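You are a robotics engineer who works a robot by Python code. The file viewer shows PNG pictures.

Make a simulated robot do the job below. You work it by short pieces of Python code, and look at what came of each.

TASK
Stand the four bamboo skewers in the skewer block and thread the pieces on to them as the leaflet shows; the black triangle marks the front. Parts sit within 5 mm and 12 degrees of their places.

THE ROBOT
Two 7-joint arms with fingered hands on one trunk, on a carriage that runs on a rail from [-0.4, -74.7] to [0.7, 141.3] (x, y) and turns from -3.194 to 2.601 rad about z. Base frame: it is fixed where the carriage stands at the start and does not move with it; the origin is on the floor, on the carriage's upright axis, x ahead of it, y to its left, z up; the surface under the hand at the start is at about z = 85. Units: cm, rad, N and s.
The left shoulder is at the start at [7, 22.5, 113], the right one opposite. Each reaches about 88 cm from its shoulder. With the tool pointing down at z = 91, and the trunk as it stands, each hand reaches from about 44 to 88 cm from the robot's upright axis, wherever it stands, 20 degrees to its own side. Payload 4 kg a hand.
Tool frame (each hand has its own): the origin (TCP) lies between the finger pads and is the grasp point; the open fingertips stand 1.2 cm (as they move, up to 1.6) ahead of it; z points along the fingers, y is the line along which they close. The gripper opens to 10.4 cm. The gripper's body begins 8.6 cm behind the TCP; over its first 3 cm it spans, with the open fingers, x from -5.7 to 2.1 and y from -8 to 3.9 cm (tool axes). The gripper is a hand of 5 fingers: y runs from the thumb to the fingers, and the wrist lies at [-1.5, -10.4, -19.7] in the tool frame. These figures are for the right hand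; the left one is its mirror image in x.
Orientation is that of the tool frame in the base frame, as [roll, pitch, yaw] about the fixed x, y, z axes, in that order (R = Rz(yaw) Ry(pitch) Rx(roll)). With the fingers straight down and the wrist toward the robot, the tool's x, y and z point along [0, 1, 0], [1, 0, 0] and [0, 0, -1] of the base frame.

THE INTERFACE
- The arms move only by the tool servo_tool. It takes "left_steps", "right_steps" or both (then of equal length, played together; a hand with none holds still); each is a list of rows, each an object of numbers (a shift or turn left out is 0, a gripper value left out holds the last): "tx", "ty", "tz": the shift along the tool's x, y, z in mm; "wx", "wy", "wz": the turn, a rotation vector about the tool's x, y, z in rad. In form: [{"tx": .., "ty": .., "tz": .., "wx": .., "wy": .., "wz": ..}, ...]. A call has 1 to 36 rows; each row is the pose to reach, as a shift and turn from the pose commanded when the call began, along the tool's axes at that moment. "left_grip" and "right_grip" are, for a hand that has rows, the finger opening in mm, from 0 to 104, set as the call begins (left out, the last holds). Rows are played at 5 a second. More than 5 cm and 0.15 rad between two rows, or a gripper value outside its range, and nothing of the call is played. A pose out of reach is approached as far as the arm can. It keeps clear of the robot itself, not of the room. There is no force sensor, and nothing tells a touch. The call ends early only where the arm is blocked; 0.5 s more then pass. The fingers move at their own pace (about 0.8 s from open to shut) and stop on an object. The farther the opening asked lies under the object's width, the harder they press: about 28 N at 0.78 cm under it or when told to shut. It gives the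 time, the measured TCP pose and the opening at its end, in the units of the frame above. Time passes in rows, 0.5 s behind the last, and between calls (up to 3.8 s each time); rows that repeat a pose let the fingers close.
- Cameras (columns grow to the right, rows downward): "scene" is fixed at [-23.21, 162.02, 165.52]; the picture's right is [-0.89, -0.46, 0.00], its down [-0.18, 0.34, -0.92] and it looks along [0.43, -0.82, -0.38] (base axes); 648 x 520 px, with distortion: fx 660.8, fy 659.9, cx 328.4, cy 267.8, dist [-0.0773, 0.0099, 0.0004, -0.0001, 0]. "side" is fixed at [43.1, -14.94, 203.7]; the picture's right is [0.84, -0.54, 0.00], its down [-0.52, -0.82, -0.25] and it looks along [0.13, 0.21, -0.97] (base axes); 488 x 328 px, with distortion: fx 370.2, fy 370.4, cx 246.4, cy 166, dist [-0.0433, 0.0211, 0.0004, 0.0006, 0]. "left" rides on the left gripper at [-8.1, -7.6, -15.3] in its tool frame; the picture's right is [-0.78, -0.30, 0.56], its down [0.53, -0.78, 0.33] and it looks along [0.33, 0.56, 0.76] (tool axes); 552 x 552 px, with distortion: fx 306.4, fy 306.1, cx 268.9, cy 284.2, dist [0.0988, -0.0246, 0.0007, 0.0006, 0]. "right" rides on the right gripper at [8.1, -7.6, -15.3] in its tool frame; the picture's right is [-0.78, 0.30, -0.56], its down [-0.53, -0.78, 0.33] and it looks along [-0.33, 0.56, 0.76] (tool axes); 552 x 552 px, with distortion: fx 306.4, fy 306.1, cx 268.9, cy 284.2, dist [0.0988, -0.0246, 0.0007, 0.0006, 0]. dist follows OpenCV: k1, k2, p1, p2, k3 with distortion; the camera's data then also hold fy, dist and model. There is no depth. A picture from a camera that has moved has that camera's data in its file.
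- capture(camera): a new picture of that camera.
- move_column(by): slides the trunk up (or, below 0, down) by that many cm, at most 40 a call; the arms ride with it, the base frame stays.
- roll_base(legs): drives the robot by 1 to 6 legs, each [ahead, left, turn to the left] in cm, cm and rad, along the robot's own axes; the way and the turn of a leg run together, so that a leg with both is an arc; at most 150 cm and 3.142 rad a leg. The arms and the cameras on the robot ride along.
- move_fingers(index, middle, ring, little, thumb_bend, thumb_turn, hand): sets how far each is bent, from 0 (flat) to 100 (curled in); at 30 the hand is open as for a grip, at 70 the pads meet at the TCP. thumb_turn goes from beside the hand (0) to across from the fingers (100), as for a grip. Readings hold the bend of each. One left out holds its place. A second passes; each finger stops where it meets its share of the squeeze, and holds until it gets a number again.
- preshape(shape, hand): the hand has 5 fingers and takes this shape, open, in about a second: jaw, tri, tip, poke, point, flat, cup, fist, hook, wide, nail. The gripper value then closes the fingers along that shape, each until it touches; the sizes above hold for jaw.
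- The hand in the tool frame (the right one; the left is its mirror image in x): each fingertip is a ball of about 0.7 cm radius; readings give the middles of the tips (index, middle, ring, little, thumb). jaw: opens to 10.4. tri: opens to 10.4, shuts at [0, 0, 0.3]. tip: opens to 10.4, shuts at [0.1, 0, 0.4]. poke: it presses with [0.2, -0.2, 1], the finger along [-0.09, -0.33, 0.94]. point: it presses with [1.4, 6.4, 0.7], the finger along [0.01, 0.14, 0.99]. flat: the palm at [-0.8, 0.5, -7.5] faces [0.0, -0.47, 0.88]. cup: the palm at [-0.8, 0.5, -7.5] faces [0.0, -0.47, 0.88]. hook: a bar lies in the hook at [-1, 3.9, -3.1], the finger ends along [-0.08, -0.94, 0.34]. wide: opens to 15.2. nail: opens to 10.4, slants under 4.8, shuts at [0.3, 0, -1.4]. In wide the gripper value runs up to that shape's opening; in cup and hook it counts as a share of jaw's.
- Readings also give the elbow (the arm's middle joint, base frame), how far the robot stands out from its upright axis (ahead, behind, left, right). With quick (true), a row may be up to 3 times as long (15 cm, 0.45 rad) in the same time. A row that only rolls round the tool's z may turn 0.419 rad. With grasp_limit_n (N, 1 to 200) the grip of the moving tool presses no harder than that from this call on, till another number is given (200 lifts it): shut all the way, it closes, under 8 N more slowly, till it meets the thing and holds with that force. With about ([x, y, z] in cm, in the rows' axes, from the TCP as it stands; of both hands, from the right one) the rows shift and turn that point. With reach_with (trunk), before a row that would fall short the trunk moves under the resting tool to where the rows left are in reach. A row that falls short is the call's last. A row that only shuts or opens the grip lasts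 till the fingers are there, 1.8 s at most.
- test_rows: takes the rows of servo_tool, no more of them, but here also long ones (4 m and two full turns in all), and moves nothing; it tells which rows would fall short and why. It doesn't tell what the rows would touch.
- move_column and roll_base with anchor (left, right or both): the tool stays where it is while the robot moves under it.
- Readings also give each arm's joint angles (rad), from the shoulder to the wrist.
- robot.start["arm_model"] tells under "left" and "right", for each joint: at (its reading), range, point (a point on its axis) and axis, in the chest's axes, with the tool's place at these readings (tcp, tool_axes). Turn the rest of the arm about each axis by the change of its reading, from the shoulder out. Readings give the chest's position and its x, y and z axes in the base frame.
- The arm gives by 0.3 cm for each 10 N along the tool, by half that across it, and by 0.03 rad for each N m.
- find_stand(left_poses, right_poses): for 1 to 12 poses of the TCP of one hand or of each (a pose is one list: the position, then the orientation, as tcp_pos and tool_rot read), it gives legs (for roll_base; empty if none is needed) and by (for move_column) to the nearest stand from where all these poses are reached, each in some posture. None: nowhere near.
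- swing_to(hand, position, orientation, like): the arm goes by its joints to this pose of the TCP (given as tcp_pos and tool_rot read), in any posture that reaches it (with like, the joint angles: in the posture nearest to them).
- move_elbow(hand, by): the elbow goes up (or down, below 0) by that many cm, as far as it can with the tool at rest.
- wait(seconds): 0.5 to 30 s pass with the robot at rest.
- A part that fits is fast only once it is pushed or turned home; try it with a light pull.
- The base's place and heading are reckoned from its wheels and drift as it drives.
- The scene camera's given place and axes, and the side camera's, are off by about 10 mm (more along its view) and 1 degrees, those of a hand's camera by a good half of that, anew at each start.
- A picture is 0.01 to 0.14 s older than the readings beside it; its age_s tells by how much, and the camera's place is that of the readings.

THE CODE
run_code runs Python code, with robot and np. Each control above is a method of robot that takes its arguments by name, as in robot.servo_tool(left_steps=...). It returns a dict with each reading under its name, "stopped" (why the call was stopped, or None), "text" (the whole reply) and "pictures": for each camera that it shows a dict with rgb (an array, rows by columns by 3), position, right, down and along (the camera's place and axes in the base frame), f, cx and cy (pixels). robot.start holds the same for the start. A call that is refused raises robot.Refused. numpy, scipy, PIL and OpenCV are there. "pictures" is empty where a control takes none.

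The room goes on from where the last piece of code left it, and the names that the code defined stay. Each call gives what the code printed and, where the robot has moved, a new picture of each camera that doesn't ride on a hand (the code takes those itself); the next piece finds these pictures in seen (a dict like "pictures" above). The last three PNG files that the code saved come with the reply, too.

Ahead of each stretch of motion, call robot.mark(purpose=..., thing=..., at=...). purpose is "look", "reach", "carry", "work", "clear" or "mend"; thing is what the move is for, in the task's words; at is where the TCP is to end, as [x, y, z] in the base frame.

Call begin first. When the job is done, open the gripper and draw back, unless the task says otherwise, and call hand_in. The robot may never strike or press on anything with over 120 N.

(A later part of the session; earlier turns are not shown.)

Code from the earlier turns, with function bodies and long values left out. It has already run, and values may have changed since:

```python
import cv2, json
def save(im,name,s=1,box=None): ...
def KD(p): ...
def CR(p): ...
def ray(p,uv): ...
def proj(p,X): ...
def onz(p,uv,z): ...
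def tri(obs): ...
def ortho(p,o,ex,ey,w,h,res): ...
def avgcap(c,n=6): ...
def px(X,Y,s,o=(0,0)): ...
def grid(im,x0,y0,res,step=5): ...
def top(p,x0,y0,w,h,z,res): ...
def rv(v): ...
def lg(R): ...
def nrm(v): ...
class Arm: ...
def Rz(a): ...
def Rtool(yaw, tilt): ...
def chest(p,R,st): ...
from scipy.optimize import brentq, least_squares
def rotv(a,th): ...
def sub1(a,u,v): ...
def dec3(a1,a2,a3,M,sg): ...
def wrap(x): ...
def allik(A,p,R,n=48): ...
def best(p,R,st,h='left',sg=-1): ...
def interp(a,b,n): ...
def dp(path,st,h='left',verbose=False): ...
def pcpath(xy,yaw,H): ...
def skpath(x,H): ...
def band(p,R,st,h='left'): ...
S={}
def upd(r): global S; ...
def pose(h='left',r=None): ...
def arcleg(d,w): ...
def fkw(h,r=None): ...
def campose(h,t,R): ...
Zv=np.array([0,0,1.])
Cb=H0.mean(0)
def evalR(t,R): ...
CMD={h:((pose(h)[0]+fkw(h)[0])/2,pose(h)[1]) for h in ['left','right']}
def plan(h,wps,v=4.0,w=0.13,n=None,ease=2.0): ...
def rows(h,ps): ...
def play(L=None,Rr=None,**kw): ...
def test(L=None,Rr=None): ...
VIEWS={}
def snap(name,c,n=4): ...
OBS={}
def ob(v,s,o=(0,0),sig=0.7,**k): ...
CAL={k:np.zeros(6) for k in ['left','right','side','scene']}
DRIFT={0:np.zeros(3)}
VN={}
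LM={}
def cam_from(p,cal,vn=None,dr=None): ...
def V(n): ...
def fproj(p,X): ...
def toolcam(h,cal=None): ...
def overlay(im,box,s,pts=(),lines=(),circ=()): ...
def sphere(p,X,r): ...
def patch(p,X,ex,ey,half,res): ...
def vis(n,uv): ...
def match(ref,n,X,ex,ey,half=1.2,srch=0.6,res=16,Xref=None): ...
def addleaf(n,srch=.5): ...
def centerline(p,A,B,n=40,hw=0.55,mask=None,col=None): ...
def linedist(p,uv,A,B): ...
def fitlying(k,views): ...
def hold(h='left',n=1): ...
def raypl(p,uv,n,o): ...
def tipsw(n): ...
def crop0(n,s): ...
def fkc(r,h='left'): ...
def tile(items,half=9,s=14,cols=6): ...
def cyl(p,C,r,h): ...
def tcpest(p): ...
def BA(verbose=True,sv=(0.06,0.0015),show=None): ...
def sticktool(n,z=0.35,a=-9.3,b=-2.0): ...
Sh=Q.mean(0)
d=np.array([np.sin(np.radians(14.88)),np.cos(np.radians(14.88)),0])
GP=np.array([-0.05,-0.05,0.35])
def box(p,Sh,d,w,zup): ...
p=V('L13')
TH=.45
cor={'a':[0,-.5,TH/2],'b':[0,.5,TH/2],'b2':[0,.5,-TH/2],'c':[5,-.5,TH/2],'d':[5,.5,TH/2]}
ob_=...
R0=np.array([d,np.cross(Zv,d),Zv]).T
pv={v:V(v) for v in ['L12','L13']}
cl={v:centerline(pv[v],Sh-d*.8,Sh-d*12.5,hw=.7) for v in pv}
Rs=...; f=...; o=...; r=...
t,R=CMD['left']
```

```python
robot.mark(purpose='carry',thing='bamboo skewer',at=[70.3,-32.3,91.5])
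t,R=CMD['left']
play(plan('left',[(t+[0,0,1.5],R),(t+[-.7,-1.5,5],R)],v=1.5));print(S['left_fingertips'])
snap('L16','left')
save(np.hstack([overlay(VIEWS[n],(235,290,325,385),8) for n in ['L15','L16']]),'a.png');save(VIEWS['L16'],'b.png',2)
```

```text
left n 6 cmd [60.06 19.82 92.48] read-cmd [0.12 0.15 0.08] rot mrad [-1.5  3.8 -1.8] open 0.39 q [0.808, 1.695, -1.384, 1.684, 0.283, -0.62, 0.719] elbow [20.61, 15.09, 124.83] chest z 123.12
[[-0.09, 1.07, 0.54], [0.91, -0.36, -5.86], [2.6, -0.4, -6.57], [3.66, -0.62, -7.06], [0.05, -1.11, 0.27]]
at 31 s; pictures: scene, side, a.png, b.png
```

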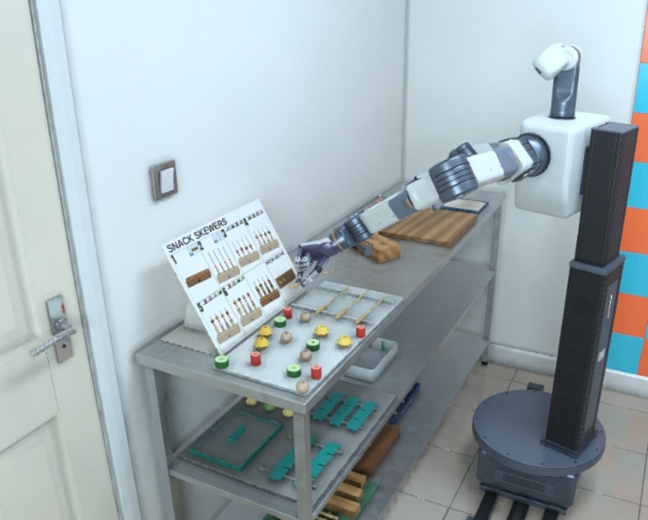

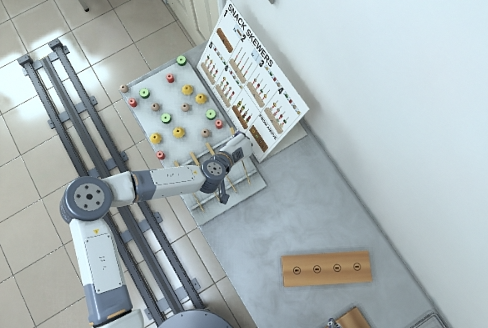

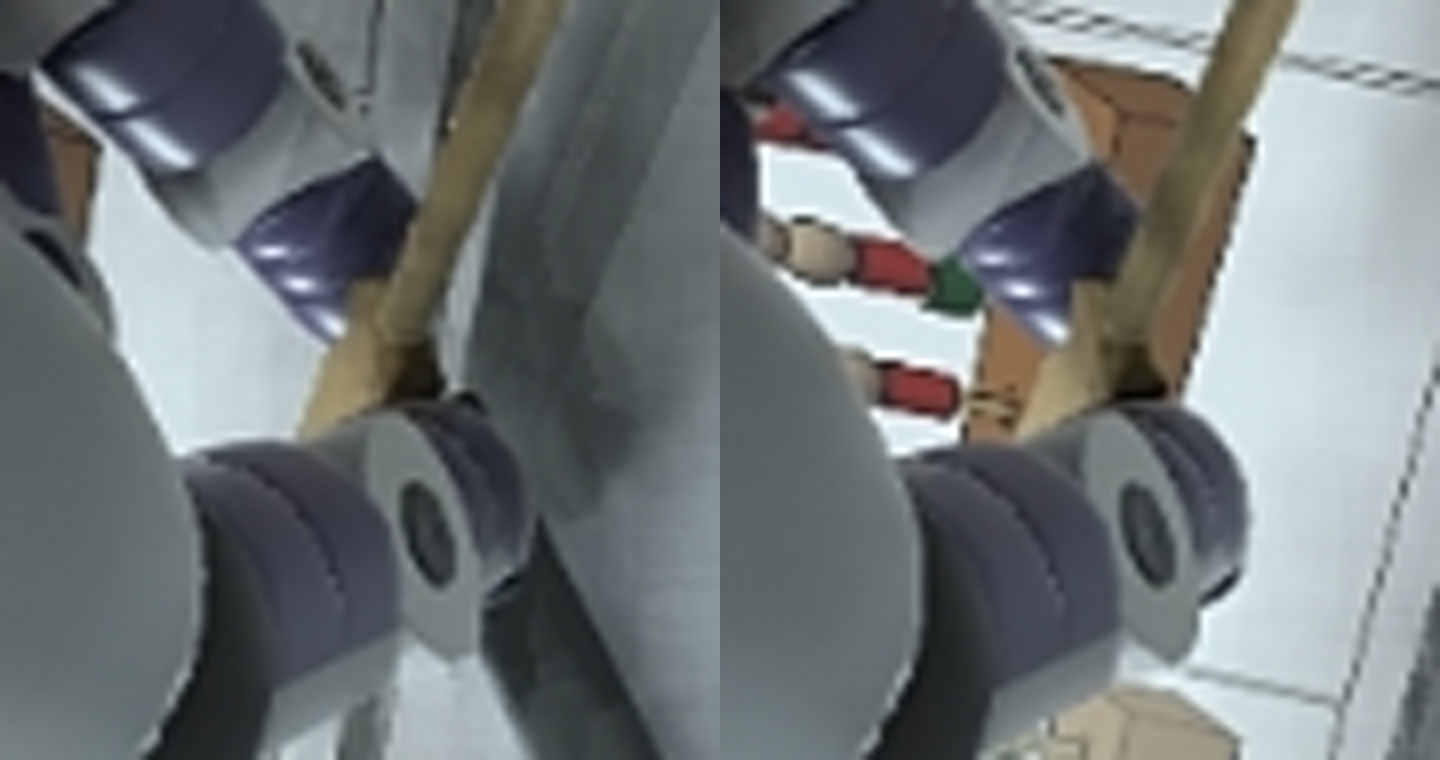

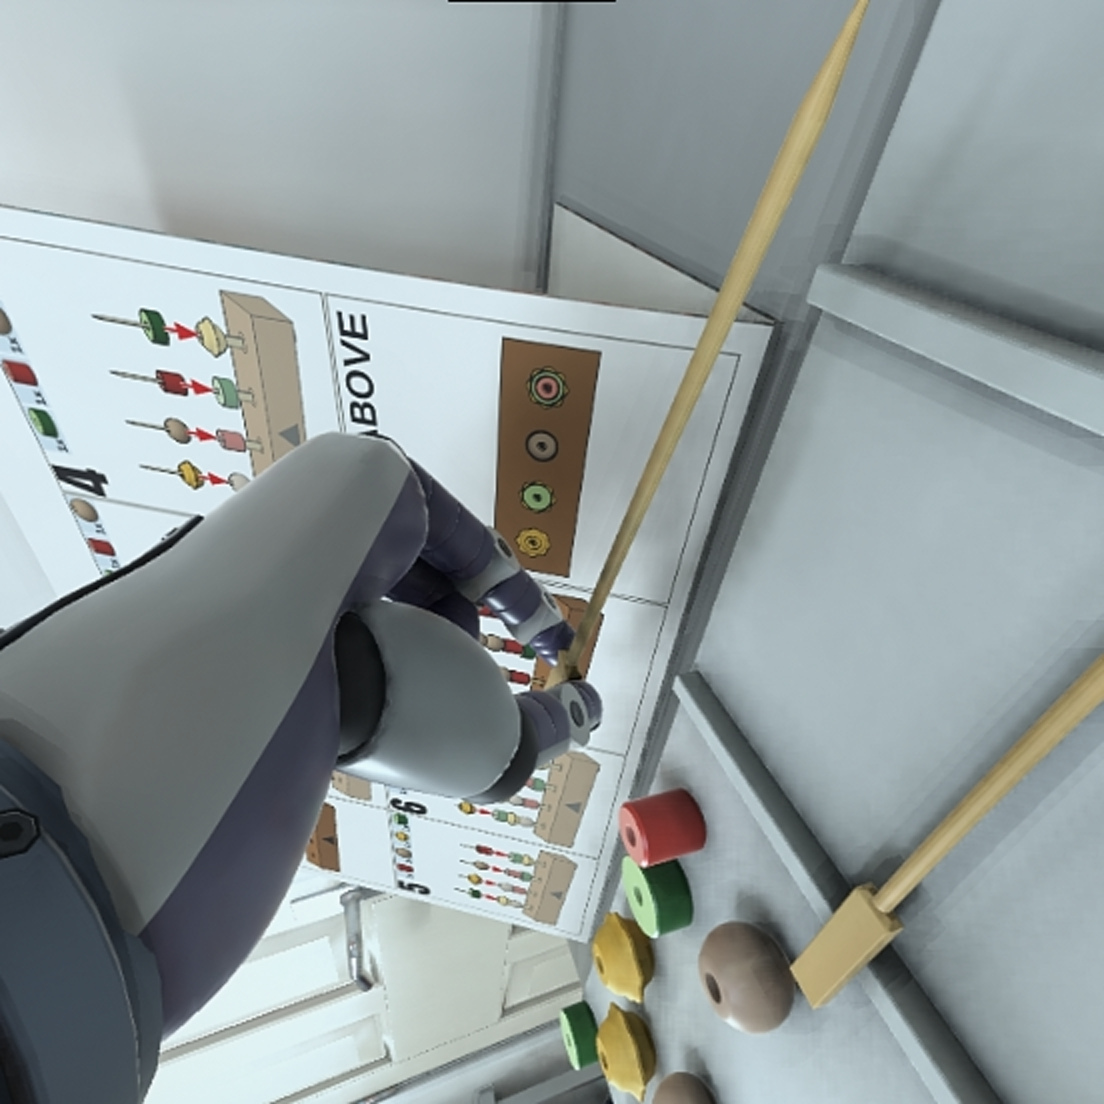

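```python
U=nrm((LM['H3']-LM['H0'])*[1,1,0]);Nn=np.array([-U[1],U[0],0]);YB=np.degrees(np.arctan2(U[1],U[0]));print(YB,LM['H3'])
Ri=Rtool(YB,44);tg_=LM['H3']+[0,0,2.5+4.35]-Ri@GP
L=plan('left',[([62,0,98],Rtool(-20,-5)),(tg_+[-1.2,4,1.2],Rtool(YB+1,38)),(tg_,Ri)]);test(L)
play(L);print(S['left_fingertips'])
snap('L17','left');snap('R17','right');save(VIEWS['L17'],'a.png',2);save(VIEWS['R17'],'b.png',4,(130,60,380,310))
```

```text
-29.036090005443995 [ 70.16 -32.35  89.6 ]
every row is in reach
left fingertips at the last pose, as now bent (base frame): [[70.9, -32.9, 96.4], [72.3, -27.7, 100.3], [73.0, -26.2, 99.7], [73.4, -25.1, 99.2], [69.2, -31.7, 96.5]]
left n 16 cmd [ 70.34 -32.13  96.66] read-cmd [-0.02  0.06  0.08] rot mrad [-2.5 -2.4 -2.8] open 0.39 q [1.004, 0.822, -0.974, 1.155, 1.955, -0.929, -0.031] elbow [39.22, -0.36, 111.14] chest z 123.14
[[-0.14, 0.94, 0.43], [0.91, -0.36, -5.86], [2.6, -0.4, -6.57], [3.66, -0.62, -7.06], [-0.07, -1.1, 0.35]]
at 34 s; pictures: scene, side, a.png, b.png
```

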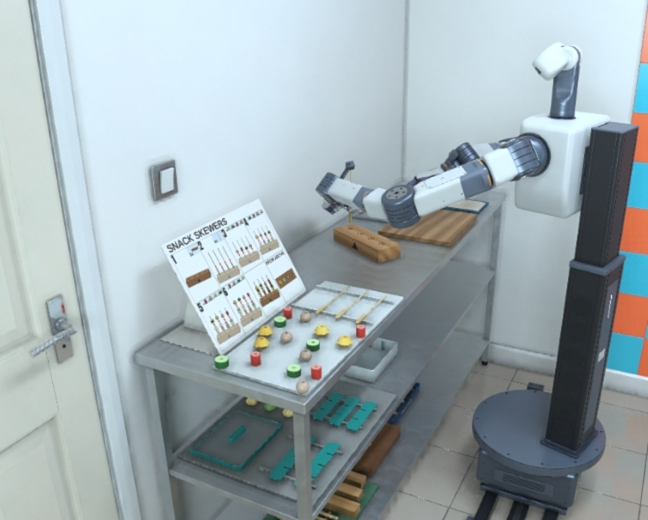

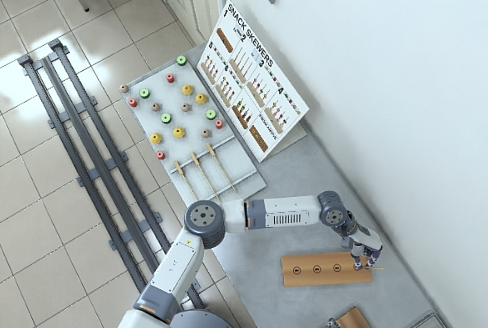

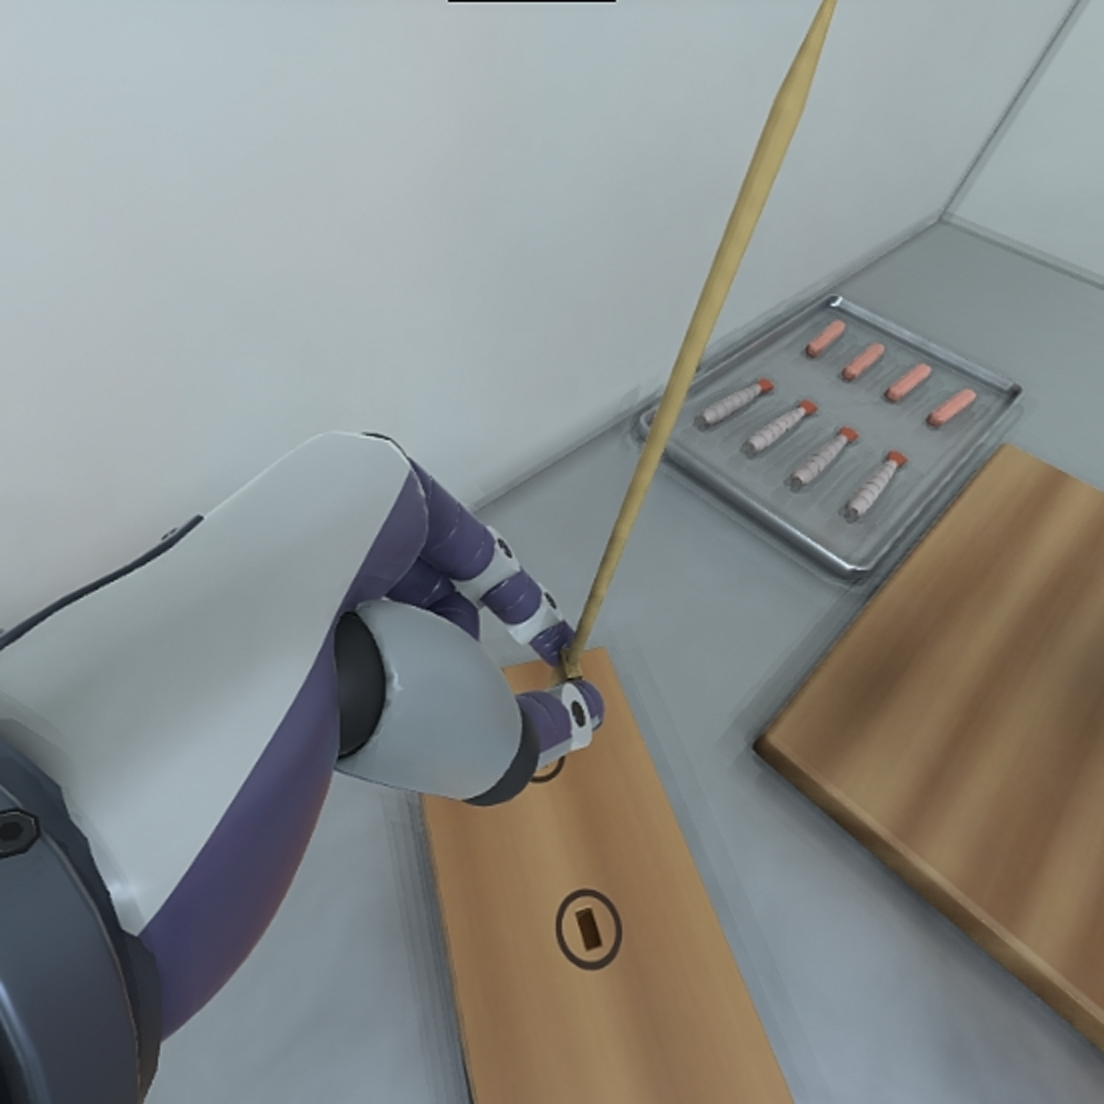

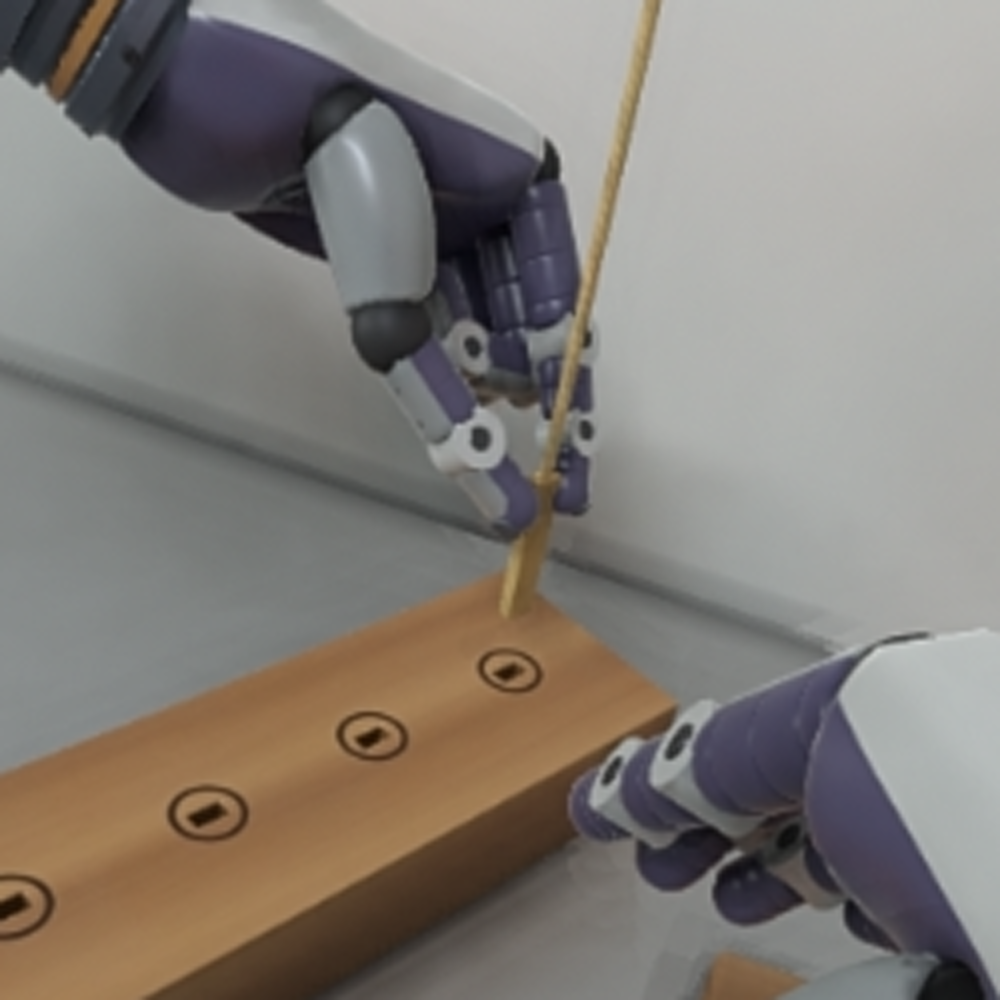

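```python
def samp(im,uv): return cv2.remap(im,uv[...,0].astype(np.float32),uv[...,1].astype(np.float32),cv2.INTER_CUBIC)
def ringpts(p,C,r=1.03,n=48,hw=.33,mask=None):
    im=p['rgb'].astype(np.float32);g=im[...,0];out=[];rr=np.linspace(r-hw,r+hw,41)
    for th in np.linspace(0,2*np.pi,n,endpoint=False):
        e=np.array([np.cos(th),np.sin(th),0]);uv=fproj(p,C+rr[:,None]*e)
        if uv.min()<2 or uv.max()>549: continue
        if mask is not None and mask[uv[:,1].astype(int),uv[:,0].astype(int)].any(): continue
        c=samp(im,uv[None])[0];pr=c[:,0]
        ends=np.array([c[:4].mean(0),c[-4:].mean(0)])
        if (ends[:,0]-ends[:,2]).min()<35 or abs(ends[0,0]-ends[1,0])>22: continue
        bg=np.linspace(ends[0,0],ends[1,0],41);dk=1-pr/bg
        if dk.max()<.25: continue
        w=np.clip(dk/dk.max()-.3,0,1);out.append(fproj(p,C+e*(w*rr).sum()/w.sum())[0])
    return np.array(out).reshape(-1,2)
def fitring(p,C,r0=None,**k):
    for it in range(3):
        uv=ringpts(p,C,**k)
        if len(uv)<8: return None
        Q=onz(p,uv,C[2])[:,:2]
        f=lambda x:np.linalg.norm(Q-x[:2],axis=1)-(x[2] if r0 is None else r0)
        r=least_squares(f,[C[0],C[1],1.03],loss='soft_l1',f_scale=.02);C=np.array([*r.x[:2],C[2]])
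    return C,r.x[2],len(uv),r.fun.std()
for v in ['L1','R2','R17','L17']:
    p=V(v)
    for h in ['H0','H1','H2','H3']:
        if nrm(LM[h]-p['position'])@p['along']<.6: continue
        o=fitring(p,LM[h],hw=.4 if v!='L17' else .45)
        if o is not None:
            print(v,h,o[0]-LM[h],np.round(o[1:],3))
            if o[2]>40: OBS[(v,h)]=(fproj(p,o[0])[0],.12)
save(np.hstack([overlay(VIEWS['L17'],(268,312,304,352),20),overlay(VIEWS['R17'],(245,168,285,235),12)[:800]]),'a.png')
save(overlay(VIEWS['L17'],(200,310,340,500),6),'b.png')
```

```text
L1 H0 [ 0.04 -0.04  0.  ] [ 1.02 46.    0.01]
L1 H1 [ 0.03 -0.02  0.  ] [ 1.02 44.    0.01]
L1 H2 [ 0.03 -0.01  0.  ] [ 1.02 45.    0.01]
L1 H3 [ 0.05 -0.01  0.  ] [ 1.02 45.    0.01]
R2 H0 [-0.01  0.07  0.  ] [ 1.02 45.    0.  ]
R2 H1 [-0.    0.05  0.  ] [ 1.02 41.    0.01]
R2 H2 [0.01 0.04 0.  ] [ 1.02 43.    0.01]
R2 H3 [ 0.05 -0.    0.  ] [ 1.03 41.    0.01]
R17 H0 [-0.02  0.07  0.  ] [ 1.02 45.    0.  ]
R17 H1 [-0.02  0.06  0.  ] [ 1.02 43.    0.01]
R17 H2 [-0.01  0.05  0.  ] [ 1.02 43.    0.01]
R17 H3 [0.03 0.02 0.  ] [ 1.03 39.    0.01]
L17 H2 [-0.06 -0.06  0.  ] [ 1.03 40.    0.  ]
at 34 s; pictures: a.png, b.png
```

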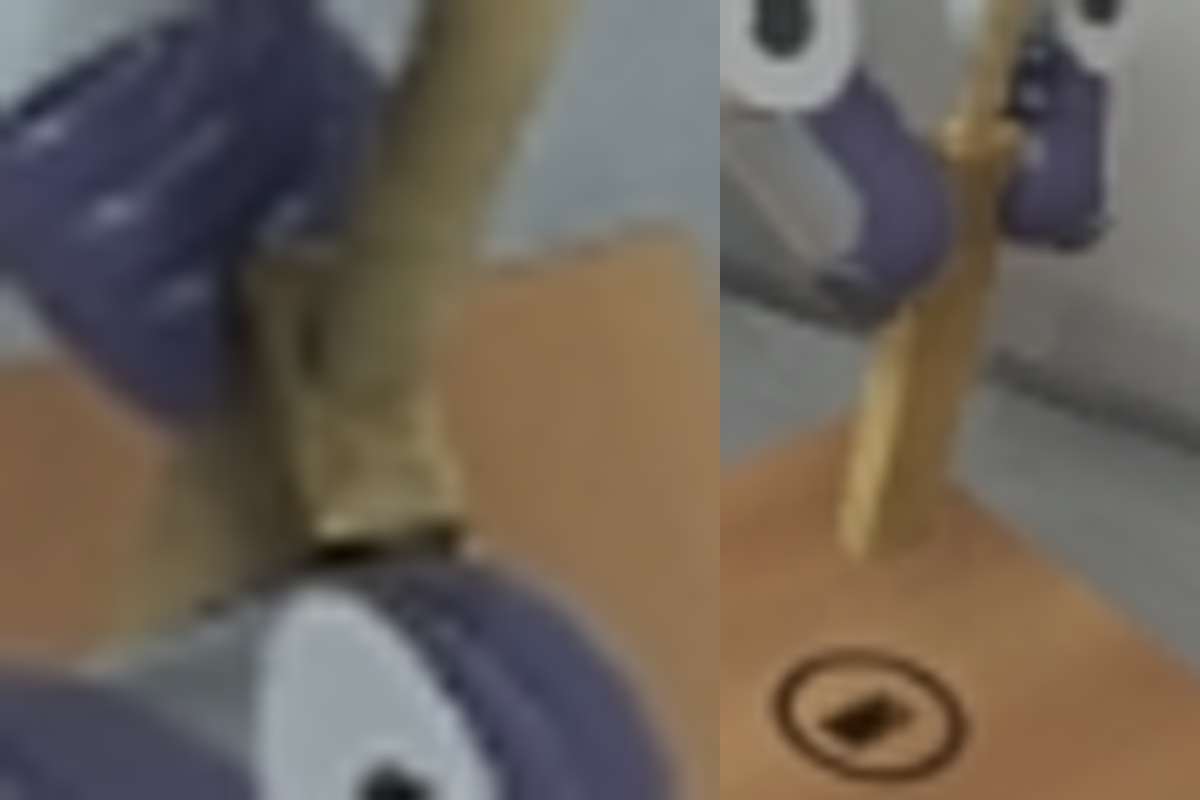

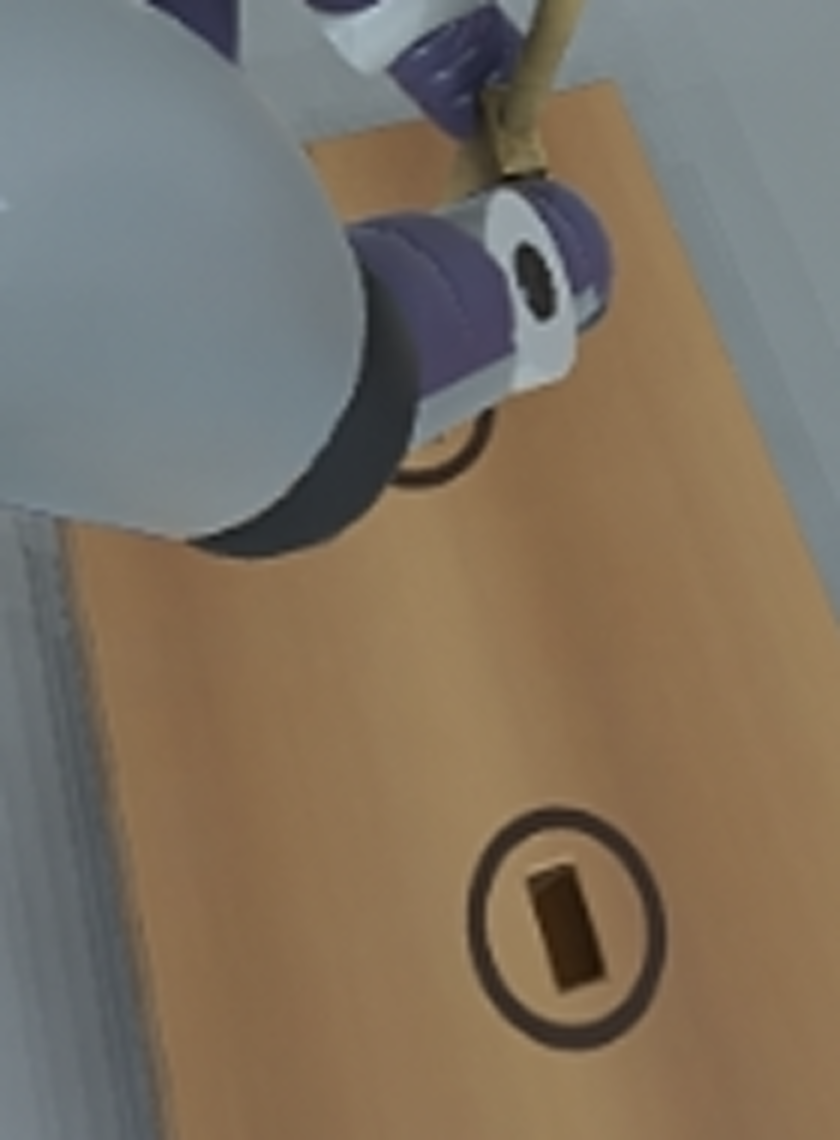

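```python
addleaf('L16')
sd=BA(show=['L17','R17','R2','L1'])
Hs=np.array([LM['H%d'%i] for i in range(4)]);print(Hs,np.linalg.norm(np.diff(Hs,axis=0),axis=1))
def setblock(Hs):
    global Cb,U,Nn,YB,HB
    Cb=Hs.mean(0);U=nrm(((Hs-Cb)*np.array([-9,-3,3,9])[:,None]).sum(0)*[1,1,0]);Nn=np.array([-U[1],U[0],0]);YB=np.degrees(np.arctan2(U[1],U[0]));HB=np.array([Cb+U*s for s in(-9,-3,3,9)])
setblock(Hs);print(YB,HB-Hs)
def moved(p,x,about=None):
    q=dict(p);Rd=rv(x[3:]);c=p['T'][0] if about is None else about;M=CR(p)@Rd.T
    q.update(position=c+Rd@(p['position']-c)+x[:3],right=M[0],down=M[1],along=M[2],T=(c+Rd@(p['T'][0]-c)+x[:3],Rd@p['T'][1]));return q
def regblock(p,which=range(4),sig=(.07,.0015),quiet=False):
    # register a hand picture to the block by its rings
    q=p
    for it in range(3):
        pts={i:ringpts(q,HB[i],r=1.022,hw=.45 if it==0 else .3) for i in which if nrm(HB[i]-q['position'])@q['along']>.55};pts={i:u for i,u in pts.items() if len(u)>=5}
        if not pts: print('no rings');return p
        def f(x):
            m=moved(p,x);return np.concatenate([(np.linalg.norm((onz(m,u,Cb[2])-HB[i])[:,:2],axis=1)-1.022)/.03 for i,u in pts.items()]+[x/np.repeat(sig,3)])
        r=least_squares(f,np.zeros(6),loss='soft_l1',x_scale=np.repeat(sig,3));q=moved(p,r.x)
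    if not quiet: print(' reg',{i:len(u) for i,u in pts.items()},r.x*[1,1,1,1e3,1e3,1e3],'rms',(r.fun[:-6].std()*.03).round(3))
    return q
def V0(n):
    p=VIEWS[n];return cam_from(p,CAL[p['cam']],None,DRIFT.get(p.get('stand',1)))
def stickplanes(pl,pr,Sh,up,rl=(1.0,12.5),rr=(2.5,13)):
    for it in range(3):
        ns=[];cs=[]
        for p,(a,b) in ((pl,rl),(pr,rr)):
            c=centerline(p,Sh+up*a,Sh+up*b,hw=1.2 if it==0 else .55);rs=ray(p,c[:,:2]);w=np.ones(len(rs))
            for k in range(4):
                n=np.linalg.svd(rs*w[:,None])[2][-1];e=rs@n*p['f'];w=1/np.sqrt(1+(e/.15)**2)
            ns.append(n);cs.append((len(c),np.median(np.abs(e)).round(2)))
        u=nrm(np.cross(*ns));up=u*np.sign(u@up)
        Sh=np.linalg.solve(np.array([ns[0],ns[1],up]),[ns[0]@pl['position'],ns[1]@pr['position'],up@Sh])
    return Sh,up,cs
pl=regblock(V0('L17'));pr=regblock(V('R17'))
t,R=pl['T'];Sh=t+R@GP+[0,0,.65]
Sh,up,cs=stickplanes(pl,pr,Sh,Zv);print(cs)
def onstick(p,uv,Sh,up):
    r=ray(p,uv)[0];s=np.linalg.lstsq(np.array([up,-r]).T,p['position']-Sh,rcond=None)[0][0];return s
cs_=[px(*q,20,(268,312)) for q in [(246,252),(316,543),(468,528)]]
def f(x):
    w=rv(up*x[1])@nrm(U-up*(U@up));nn=np.cross(up,w);o=Sh+up*x[0]
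    return (fproj(pl,[o+.5*w+.225*nn,o-.5*w+.225*nn,o-.5*w-.225*nn])-cs_).ravel()
r=least_squares(f,[0,0]);print('shoulder',r.x[0],np.degrees(r.x[1]),r.fun)
Sh=Sh+up*r.x[0];En=Sh-5*up;print('end',En,'offset u,n,z',np.array([U,Nn,Zv])@(En-HB[3]),'tilt deg u,n',np.degrees([up@U,up@Nn]))
w=rv(up*r.x[1])@nrm(U-up*(U@up))
save(np.hstack([overlay(pr,(245,168,285,235),12,lines=box(pr,Sh,-up,w,np.cross(up,w))+[fproj(pr,[Sh,Sh+15*up])]),cv2.resize(patch(pl,HB[2],U,-Nn,1.3,100)[0],(804,804),interpolation=cv2.INTER_CUBIC)]),'a.png')
save(overlay(pr,(200,0,400,260),4,pts=fproj(pr,[Sh+15*up])),'b.png')
```

```text
left [ 0.43 -0.08 -0.51] [  4.62   3.07 -13.59] sd [0.04 0.05 0.05] [1.49 1.27 1.73]
right [ 0.06 -0.94 -0.83] [ 1.89 -3.48  9.07] sd [0.16 0.18 0.17] [5.23 3.16 2.49]
side [ 0.65 -1.01  0.01] [19.18  6.22  5.64] sd [0.9  0.69 0.32] [5.73 7.9  2.04]
scene [-0.52  1.16  0.57] [11.65 -8.56 -3.43] sd [0.6  0.46 0.65] [2.95 4.82 2.2 ]
drift {0: array([ 0.08, -0.01,  1.06])}
L1 41 rms 0.47 [-0.    0.02  0.   -0.12  0.    0.4 ] []
R17 3 rms 0.06 [ 0.   -0.01  0.    0.02  0.07 -0.26] []
R2 7 rms 0.74 [-0.    0.01 -0.01  0.07  0.3  -0.06] []
[[ 54.35 -23.59  89.67]
 [ 59.63 -26.51  89.66]
 [ 64.9  -29.44  89.66]
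 [ 70.17 -32.36  89.66]] [6.03 6.03 6.02]
-28.98820753428465 [[ 0.04 -0.02 -0.01]
 [ 0.01 -0.01  0.  ]
 [-0.02  0.01  0.  ]
 [-0.03  0.02  0.  ]]
 reg {2: 48, 3: 9} [ 0.02 -0.01 -0.22 -0.02  0.03 -0.12] rms 0.006
 reg {0: 48, 1: 48, 2: 48, 3: 47} [ 0.11  0.02 -0.11  0.97  0.55  0.69] rms 0.009
[(40, np.float64(0.03)), (40, np.float64(0.04))]
shoulder 0.046648746014700815 -6.110127501172285 [-0.07  0.08  0.12 -0.11 -0.27 -0.07]
end [ 70.04 -32.15  92.04] offset u,n,z [-0.18  0.12  2.38] tilt deg u,n [ 2.04 -1.75]
at 34 s; pictures: a.png, b.png
```

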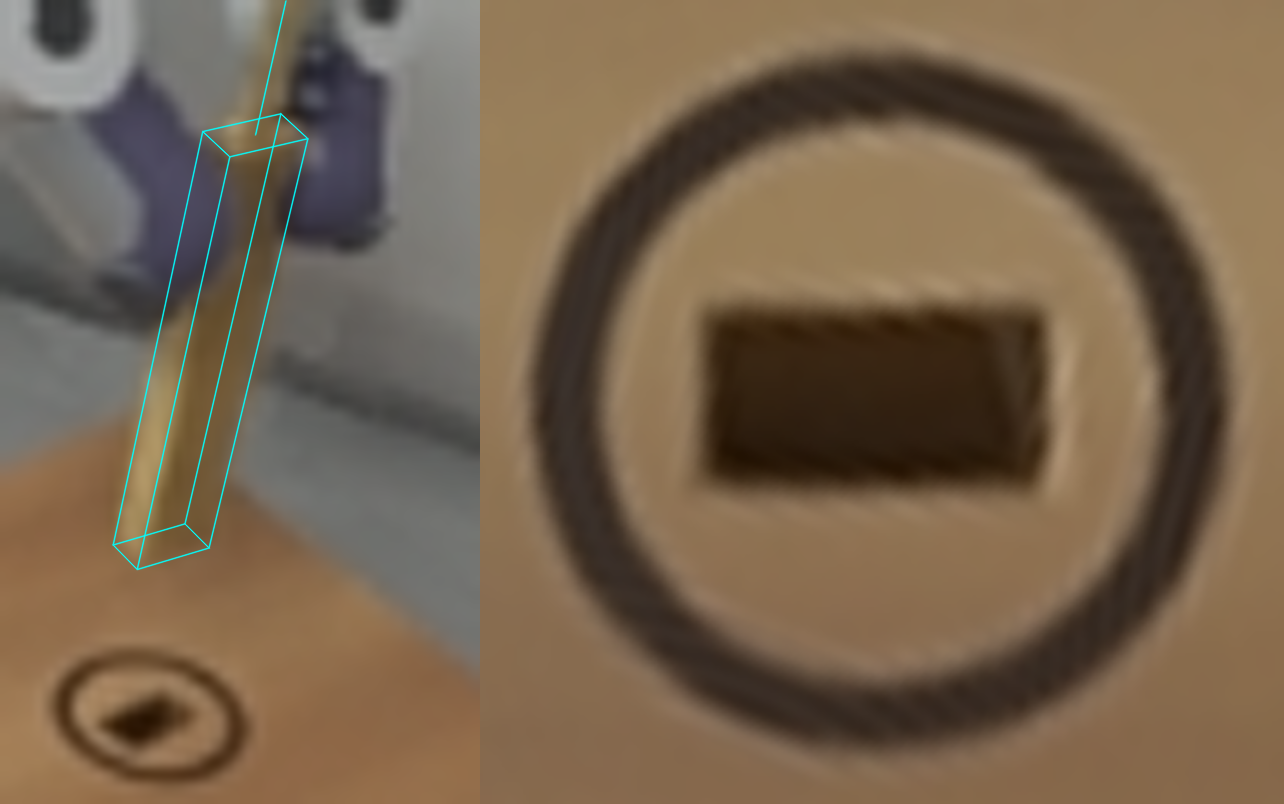

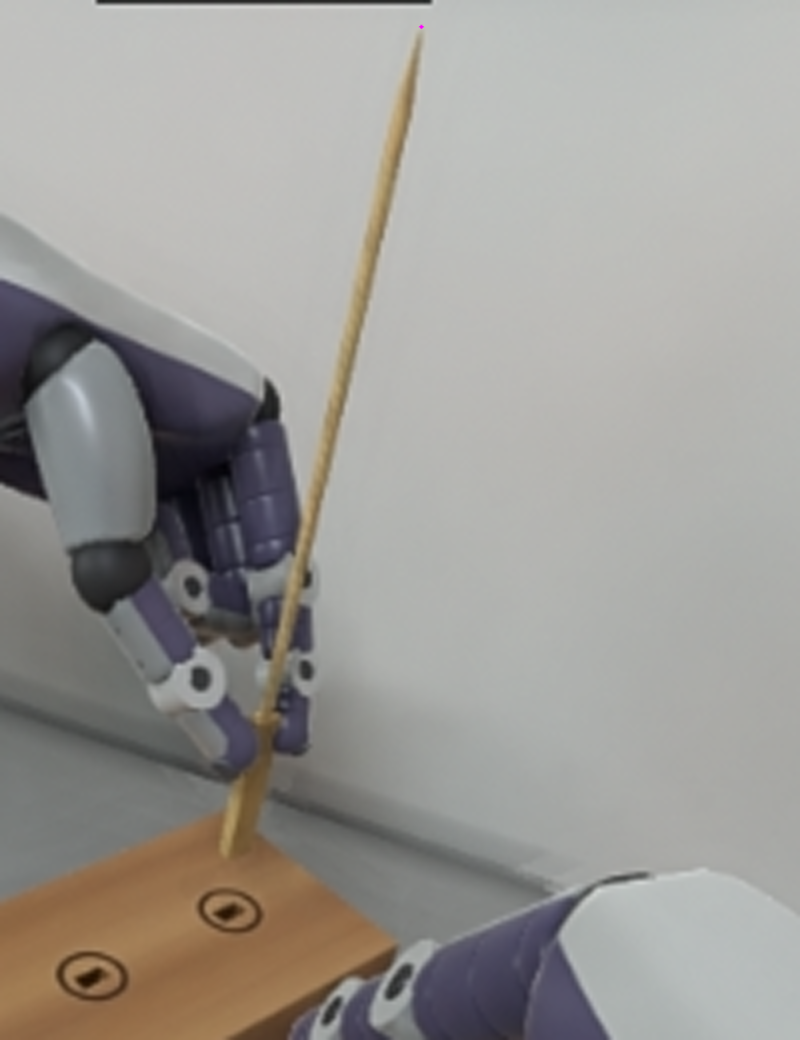

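```python
SP=6.02
def setblock(Hs):
    global Cb,U,Nn,YB,HB
    Cb=Hs.mean(0);U=nrm(((Hs-Cb)*np.array([-9,-3,3,9])[:,None]).sum(0)*[1,1,0]);Nn=np.array([-U[1],U[0],0]);YB=np.degrees(np.arctan2(U[1],U[0]));HB=np.array([Cb+U*s*SP for s in(-1.5,-.5,.5,1.5)])
setblock(Hs)
def regblock(p,which=range(4),sig=(.07,.0015),quiet=False):
    q=p
    for it in range(3):
        pts={i:ringpts(q,HB[i],r=1.025,hw=.42 if it==0 else .28) for i in which if nrm(HB[i]-q['position'])@q['along']>.55};pts={i:u for i,u in pts.items() if len(u)>=5}
        if not pts: print('no rings');return p
        def f(x):
            m=moved(p,x[:6]);return np.concatenate([(np.linalg.norm((onz(m,u,Cb[2])-HB[i])[:,:2],axis=1)-1.025-x[6])/.03 for i,u in pts.items()]+[x/np.r_[np.repeat(sig,3),.015]])
        r=least_squares(f,np.zeros(7),loss='soft_l1',x_scale=np.r_[np.repeat(sig,3),.015]);q=moved(p,r.x[:6])
    if not quiet: print(' reg',{i:len(u) for i,u in pts.items()},r.x*[1,1,1,1e3,1e3,1e3,1],'rms',(r.fun[:-7].std()*.03).round(3))
    return q
def measure(vl,vr,slot,corners=None,roll=None,sh=None):
    pl=regblock(V0(vl));pr=regblock(V0(vr) if vr not in VN else V(vr))
    t,R=pl['T'];Sh=t+R@(HELD['Sh'] if 'Sh' in HELD else GP+.65*np.array([-.707,0,-.707]));up=R@HELD.get('up',np.array([-.707,0,-.707]))
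    Sh,up,cs=stickplanes(pl,pr,Sh,up)
    corners=corners or HELD['corners']
    def f(x):
        w=rv(up*x[1])@nrm(U-up*(U@up));nn=np.cross(up,w);o=Sh+up*x[0]
        return (fproj(pl,[o+.5*w+.225*nn,o-.5*w+.225*nn,o-.5*w-.225*nn])-corners).ravel()
    r=least_squares(f,[0,0]);Sh=Sh+up*r.x[0];En=Sh-5*up;w=rv(up*r.x[1])@nrm(U-up*(U@up))
    HELD.update(Sh=R.T@(Sh-t),up=R.T@up,corners=corners)
    print(cs,'roll',np.degrees(r.x[1]).round(1),'res',np.abs(r.fun).max().round(2),'END off u,n,z',(np.array([U,Nn,Zv])@(En-HB[slot])).round(3),'tilt u,n',np.degrees([up@U,up@Nn]),'in tool',HELD['Sh'],HELD['up'].round(3))
    return dict(pl=pl,pr=pr,Sh=Sh,En=En,up=up,w=w,Rs=np.array([w,np.cross(up,w),up]).T)
def showm(m,name='a.png'):
    c=fproj(m['pr'],m['Sh']-3*m['up'])[0];b=(c[0]-22,c[1]-32,c[0]+22,c[1]+32);c=fproj(m['pl'],m['Sh'])[0];b2=(268,312,304,352)
    l=overlay(m['pl'],b2,20)[:768];l=cv2.copyMakeBorder(l,0,768-l.shape[0],0,0,cv2.BORDER_CONSTANT)
    for uv in HELD['corners']: cv2.circle(l,tuple(((np.array(uv)-b2[:2]+.5)*20).astype(int).tolist()),2,(255,0,255),-1)
    save(np.hstack([overlay(m['pr'],b,12)[:768],overlay(m['pr'],b,12,lines=box(m['pr'],m['Sh'],-m['up'],m['w'],np.cross(m['up'],m['w'])))[:768],l]),name)
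def target(m,slot,dz,rot=1.0):
    Rd=rv(lg(np.array([U,Nn,Zv]).T@m['Rs'].T)*rot);t,R=CMD['left'];ta=m['pl']['T'][0]
    return (t+(HB[slot]+Zv*dz+Rd@(ta-m['En']))-ta,Rd@R)
HELD={}
m=measure('L17','R17',3,cs_)
play(plan('left',[target(m,3,.35)],v=1.0,w=.04))
snap('L18','left');snap('R18','right');m=measure('L18','R18',3);showm(m)
```

```text
reg {2: 48, 3: 10} [ 0.03  0.   -0.16  0.02 -0.1   0.03 -0.  ] rms 0.005
 reg {0: 48, 1: 48, 2: 48, 3: 46} [ 0.04  0.01 -0.03 -0.18  0.36  0.18 -0.01] rms 0.008
[(40, np.float64(0.03)), (40, np.float64(0.04))] roll -6.1 res 0.28 END off u,n,z [-0.18  0.12  2.41] tilt u,n [ 1.97 -1.71] in tool [-0.55  0.02 -0.09] [-0.72  0.04 -0.7 ]
left n 5 cmd [ 70.34 -32.11  94.6 ] read-cmd [-0.09  0.09  0.01] rot mrad [-1.8  3.   1.3] open 0.37 q [0.913, 0.857, -0.96, 1.234, 1.937, -0.768, 0.031] elbow [37.78, 0.6, 109.93] chest z 123.14
 reg {2: 48} [ 0.06  0.   -0.    0.01 -0.12 -0.07 -0.  ] rms 0.003
 reg {0: 48, 1: 48, 2: 48, 3: 37} [ 0.04  0.   -0.01 -0.25 -0.12 -0.28 -0.01] rms 0.008
[(40, np.float64(0.03)), (40, np.float64(0.06))] roll -2.2 res 1.3 END off u,n,z [-0.07  0.02  0.56] tilt u,n [-1.38 -0.11] in tool [-0.68 -0.12 -0.25] [-0.72  0.01 -0.7 ]
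at 36 s; pictures: scene, side, a.png
```

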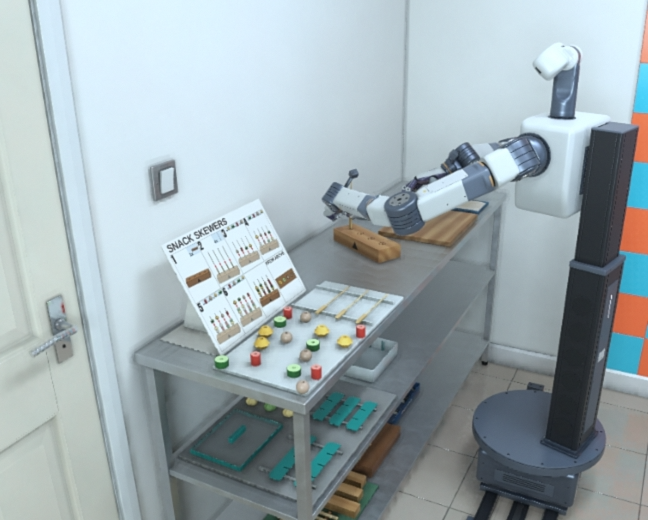

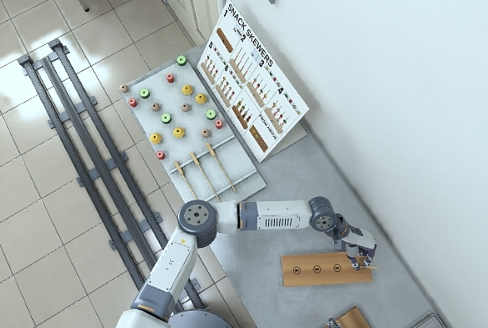

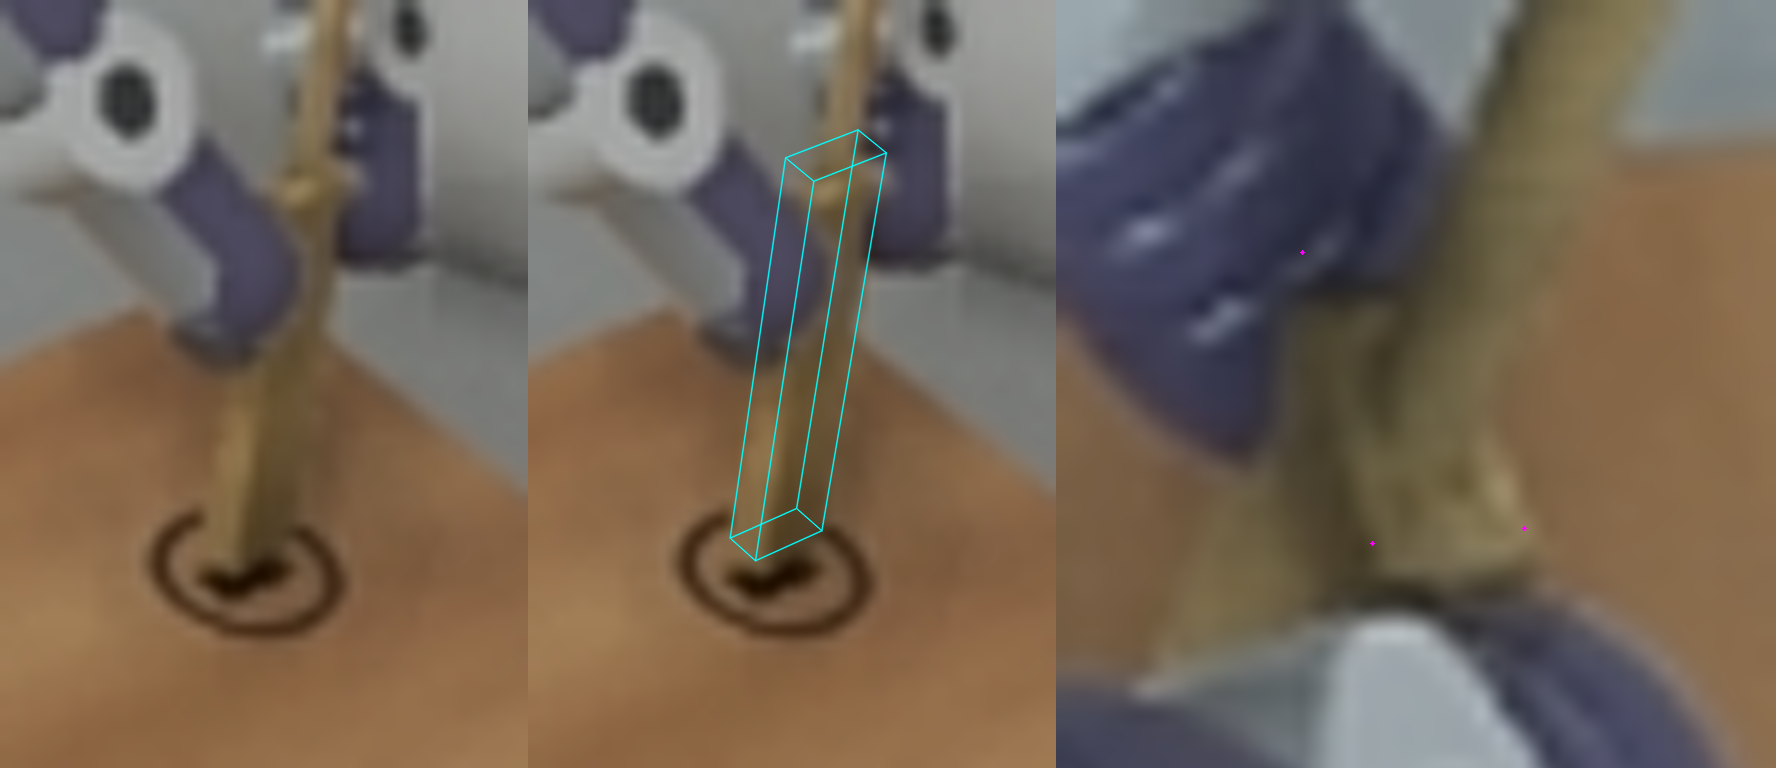

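```python
print(S['left_fingertips'])
cs_=[px(*q,20,(268,312)) for q in [(247,298),(325,586),(481,566)]]
snap('L18b','left');snap('R18b','right')
m=measure('L18','R18',3,cs_);m=measure('L18b','R18b',3,cs_);showm(m)
save(np.hstack([overlay(VIEWS[n],(235,290,325,385),6) for n in ['L16','L17','L18b']]),'b.png')
```

```text
[[-0.05, 0.81, 0.4], [0.91, -0.36, -5.86], [2.6, -0.4, -6.57], [3.66, -0.62, -7.06], [0.04, -1.17, 0.31]]
 reg {2: 48} [ 0.06  0.   -0.    0.01 -0.12 -0.07 -0.  ] rms 0.003
 reg {0: 48, 1: 48, 2: 48, 3: 37} [ 0.04  0.   -0.01 -0.25 -0.12 -0.28 -0.01] rms 0.008
[(40, np.float64(0.02)), (40, np.float64(0.05))] roll 2.5 res 0.35 END off u,n,z [-0.07  0.02  0.35] tilt u,n [-1.38 -0.11] in tool [-0.53 -0.12 -0.11] [-0.72  0.01 -0.7 ]
 reg {2: 48} [ 0.06  0.   -0.    0.01 -0.12 -0.07 -0.  ] rms 0.002
 reg {0: 48, 1: 48, 2: 48, 3: 37} [ 0.04  0.   -0.   -0.23 -0.07 -0.28 -0.01] rms 0.008
[(40, np.float64(0.03)), (40, np.float64(0.06))] roll 2.5 res 0.35 END off u,n,z [-0.07  0.02  0.35] tilt u,n [-1.38 -0.12] in tool [-0.53 -0.12 -0.11] [-0.72  0.01 -0.7 ]
at 36 s; pictures: a.png, b.png
```

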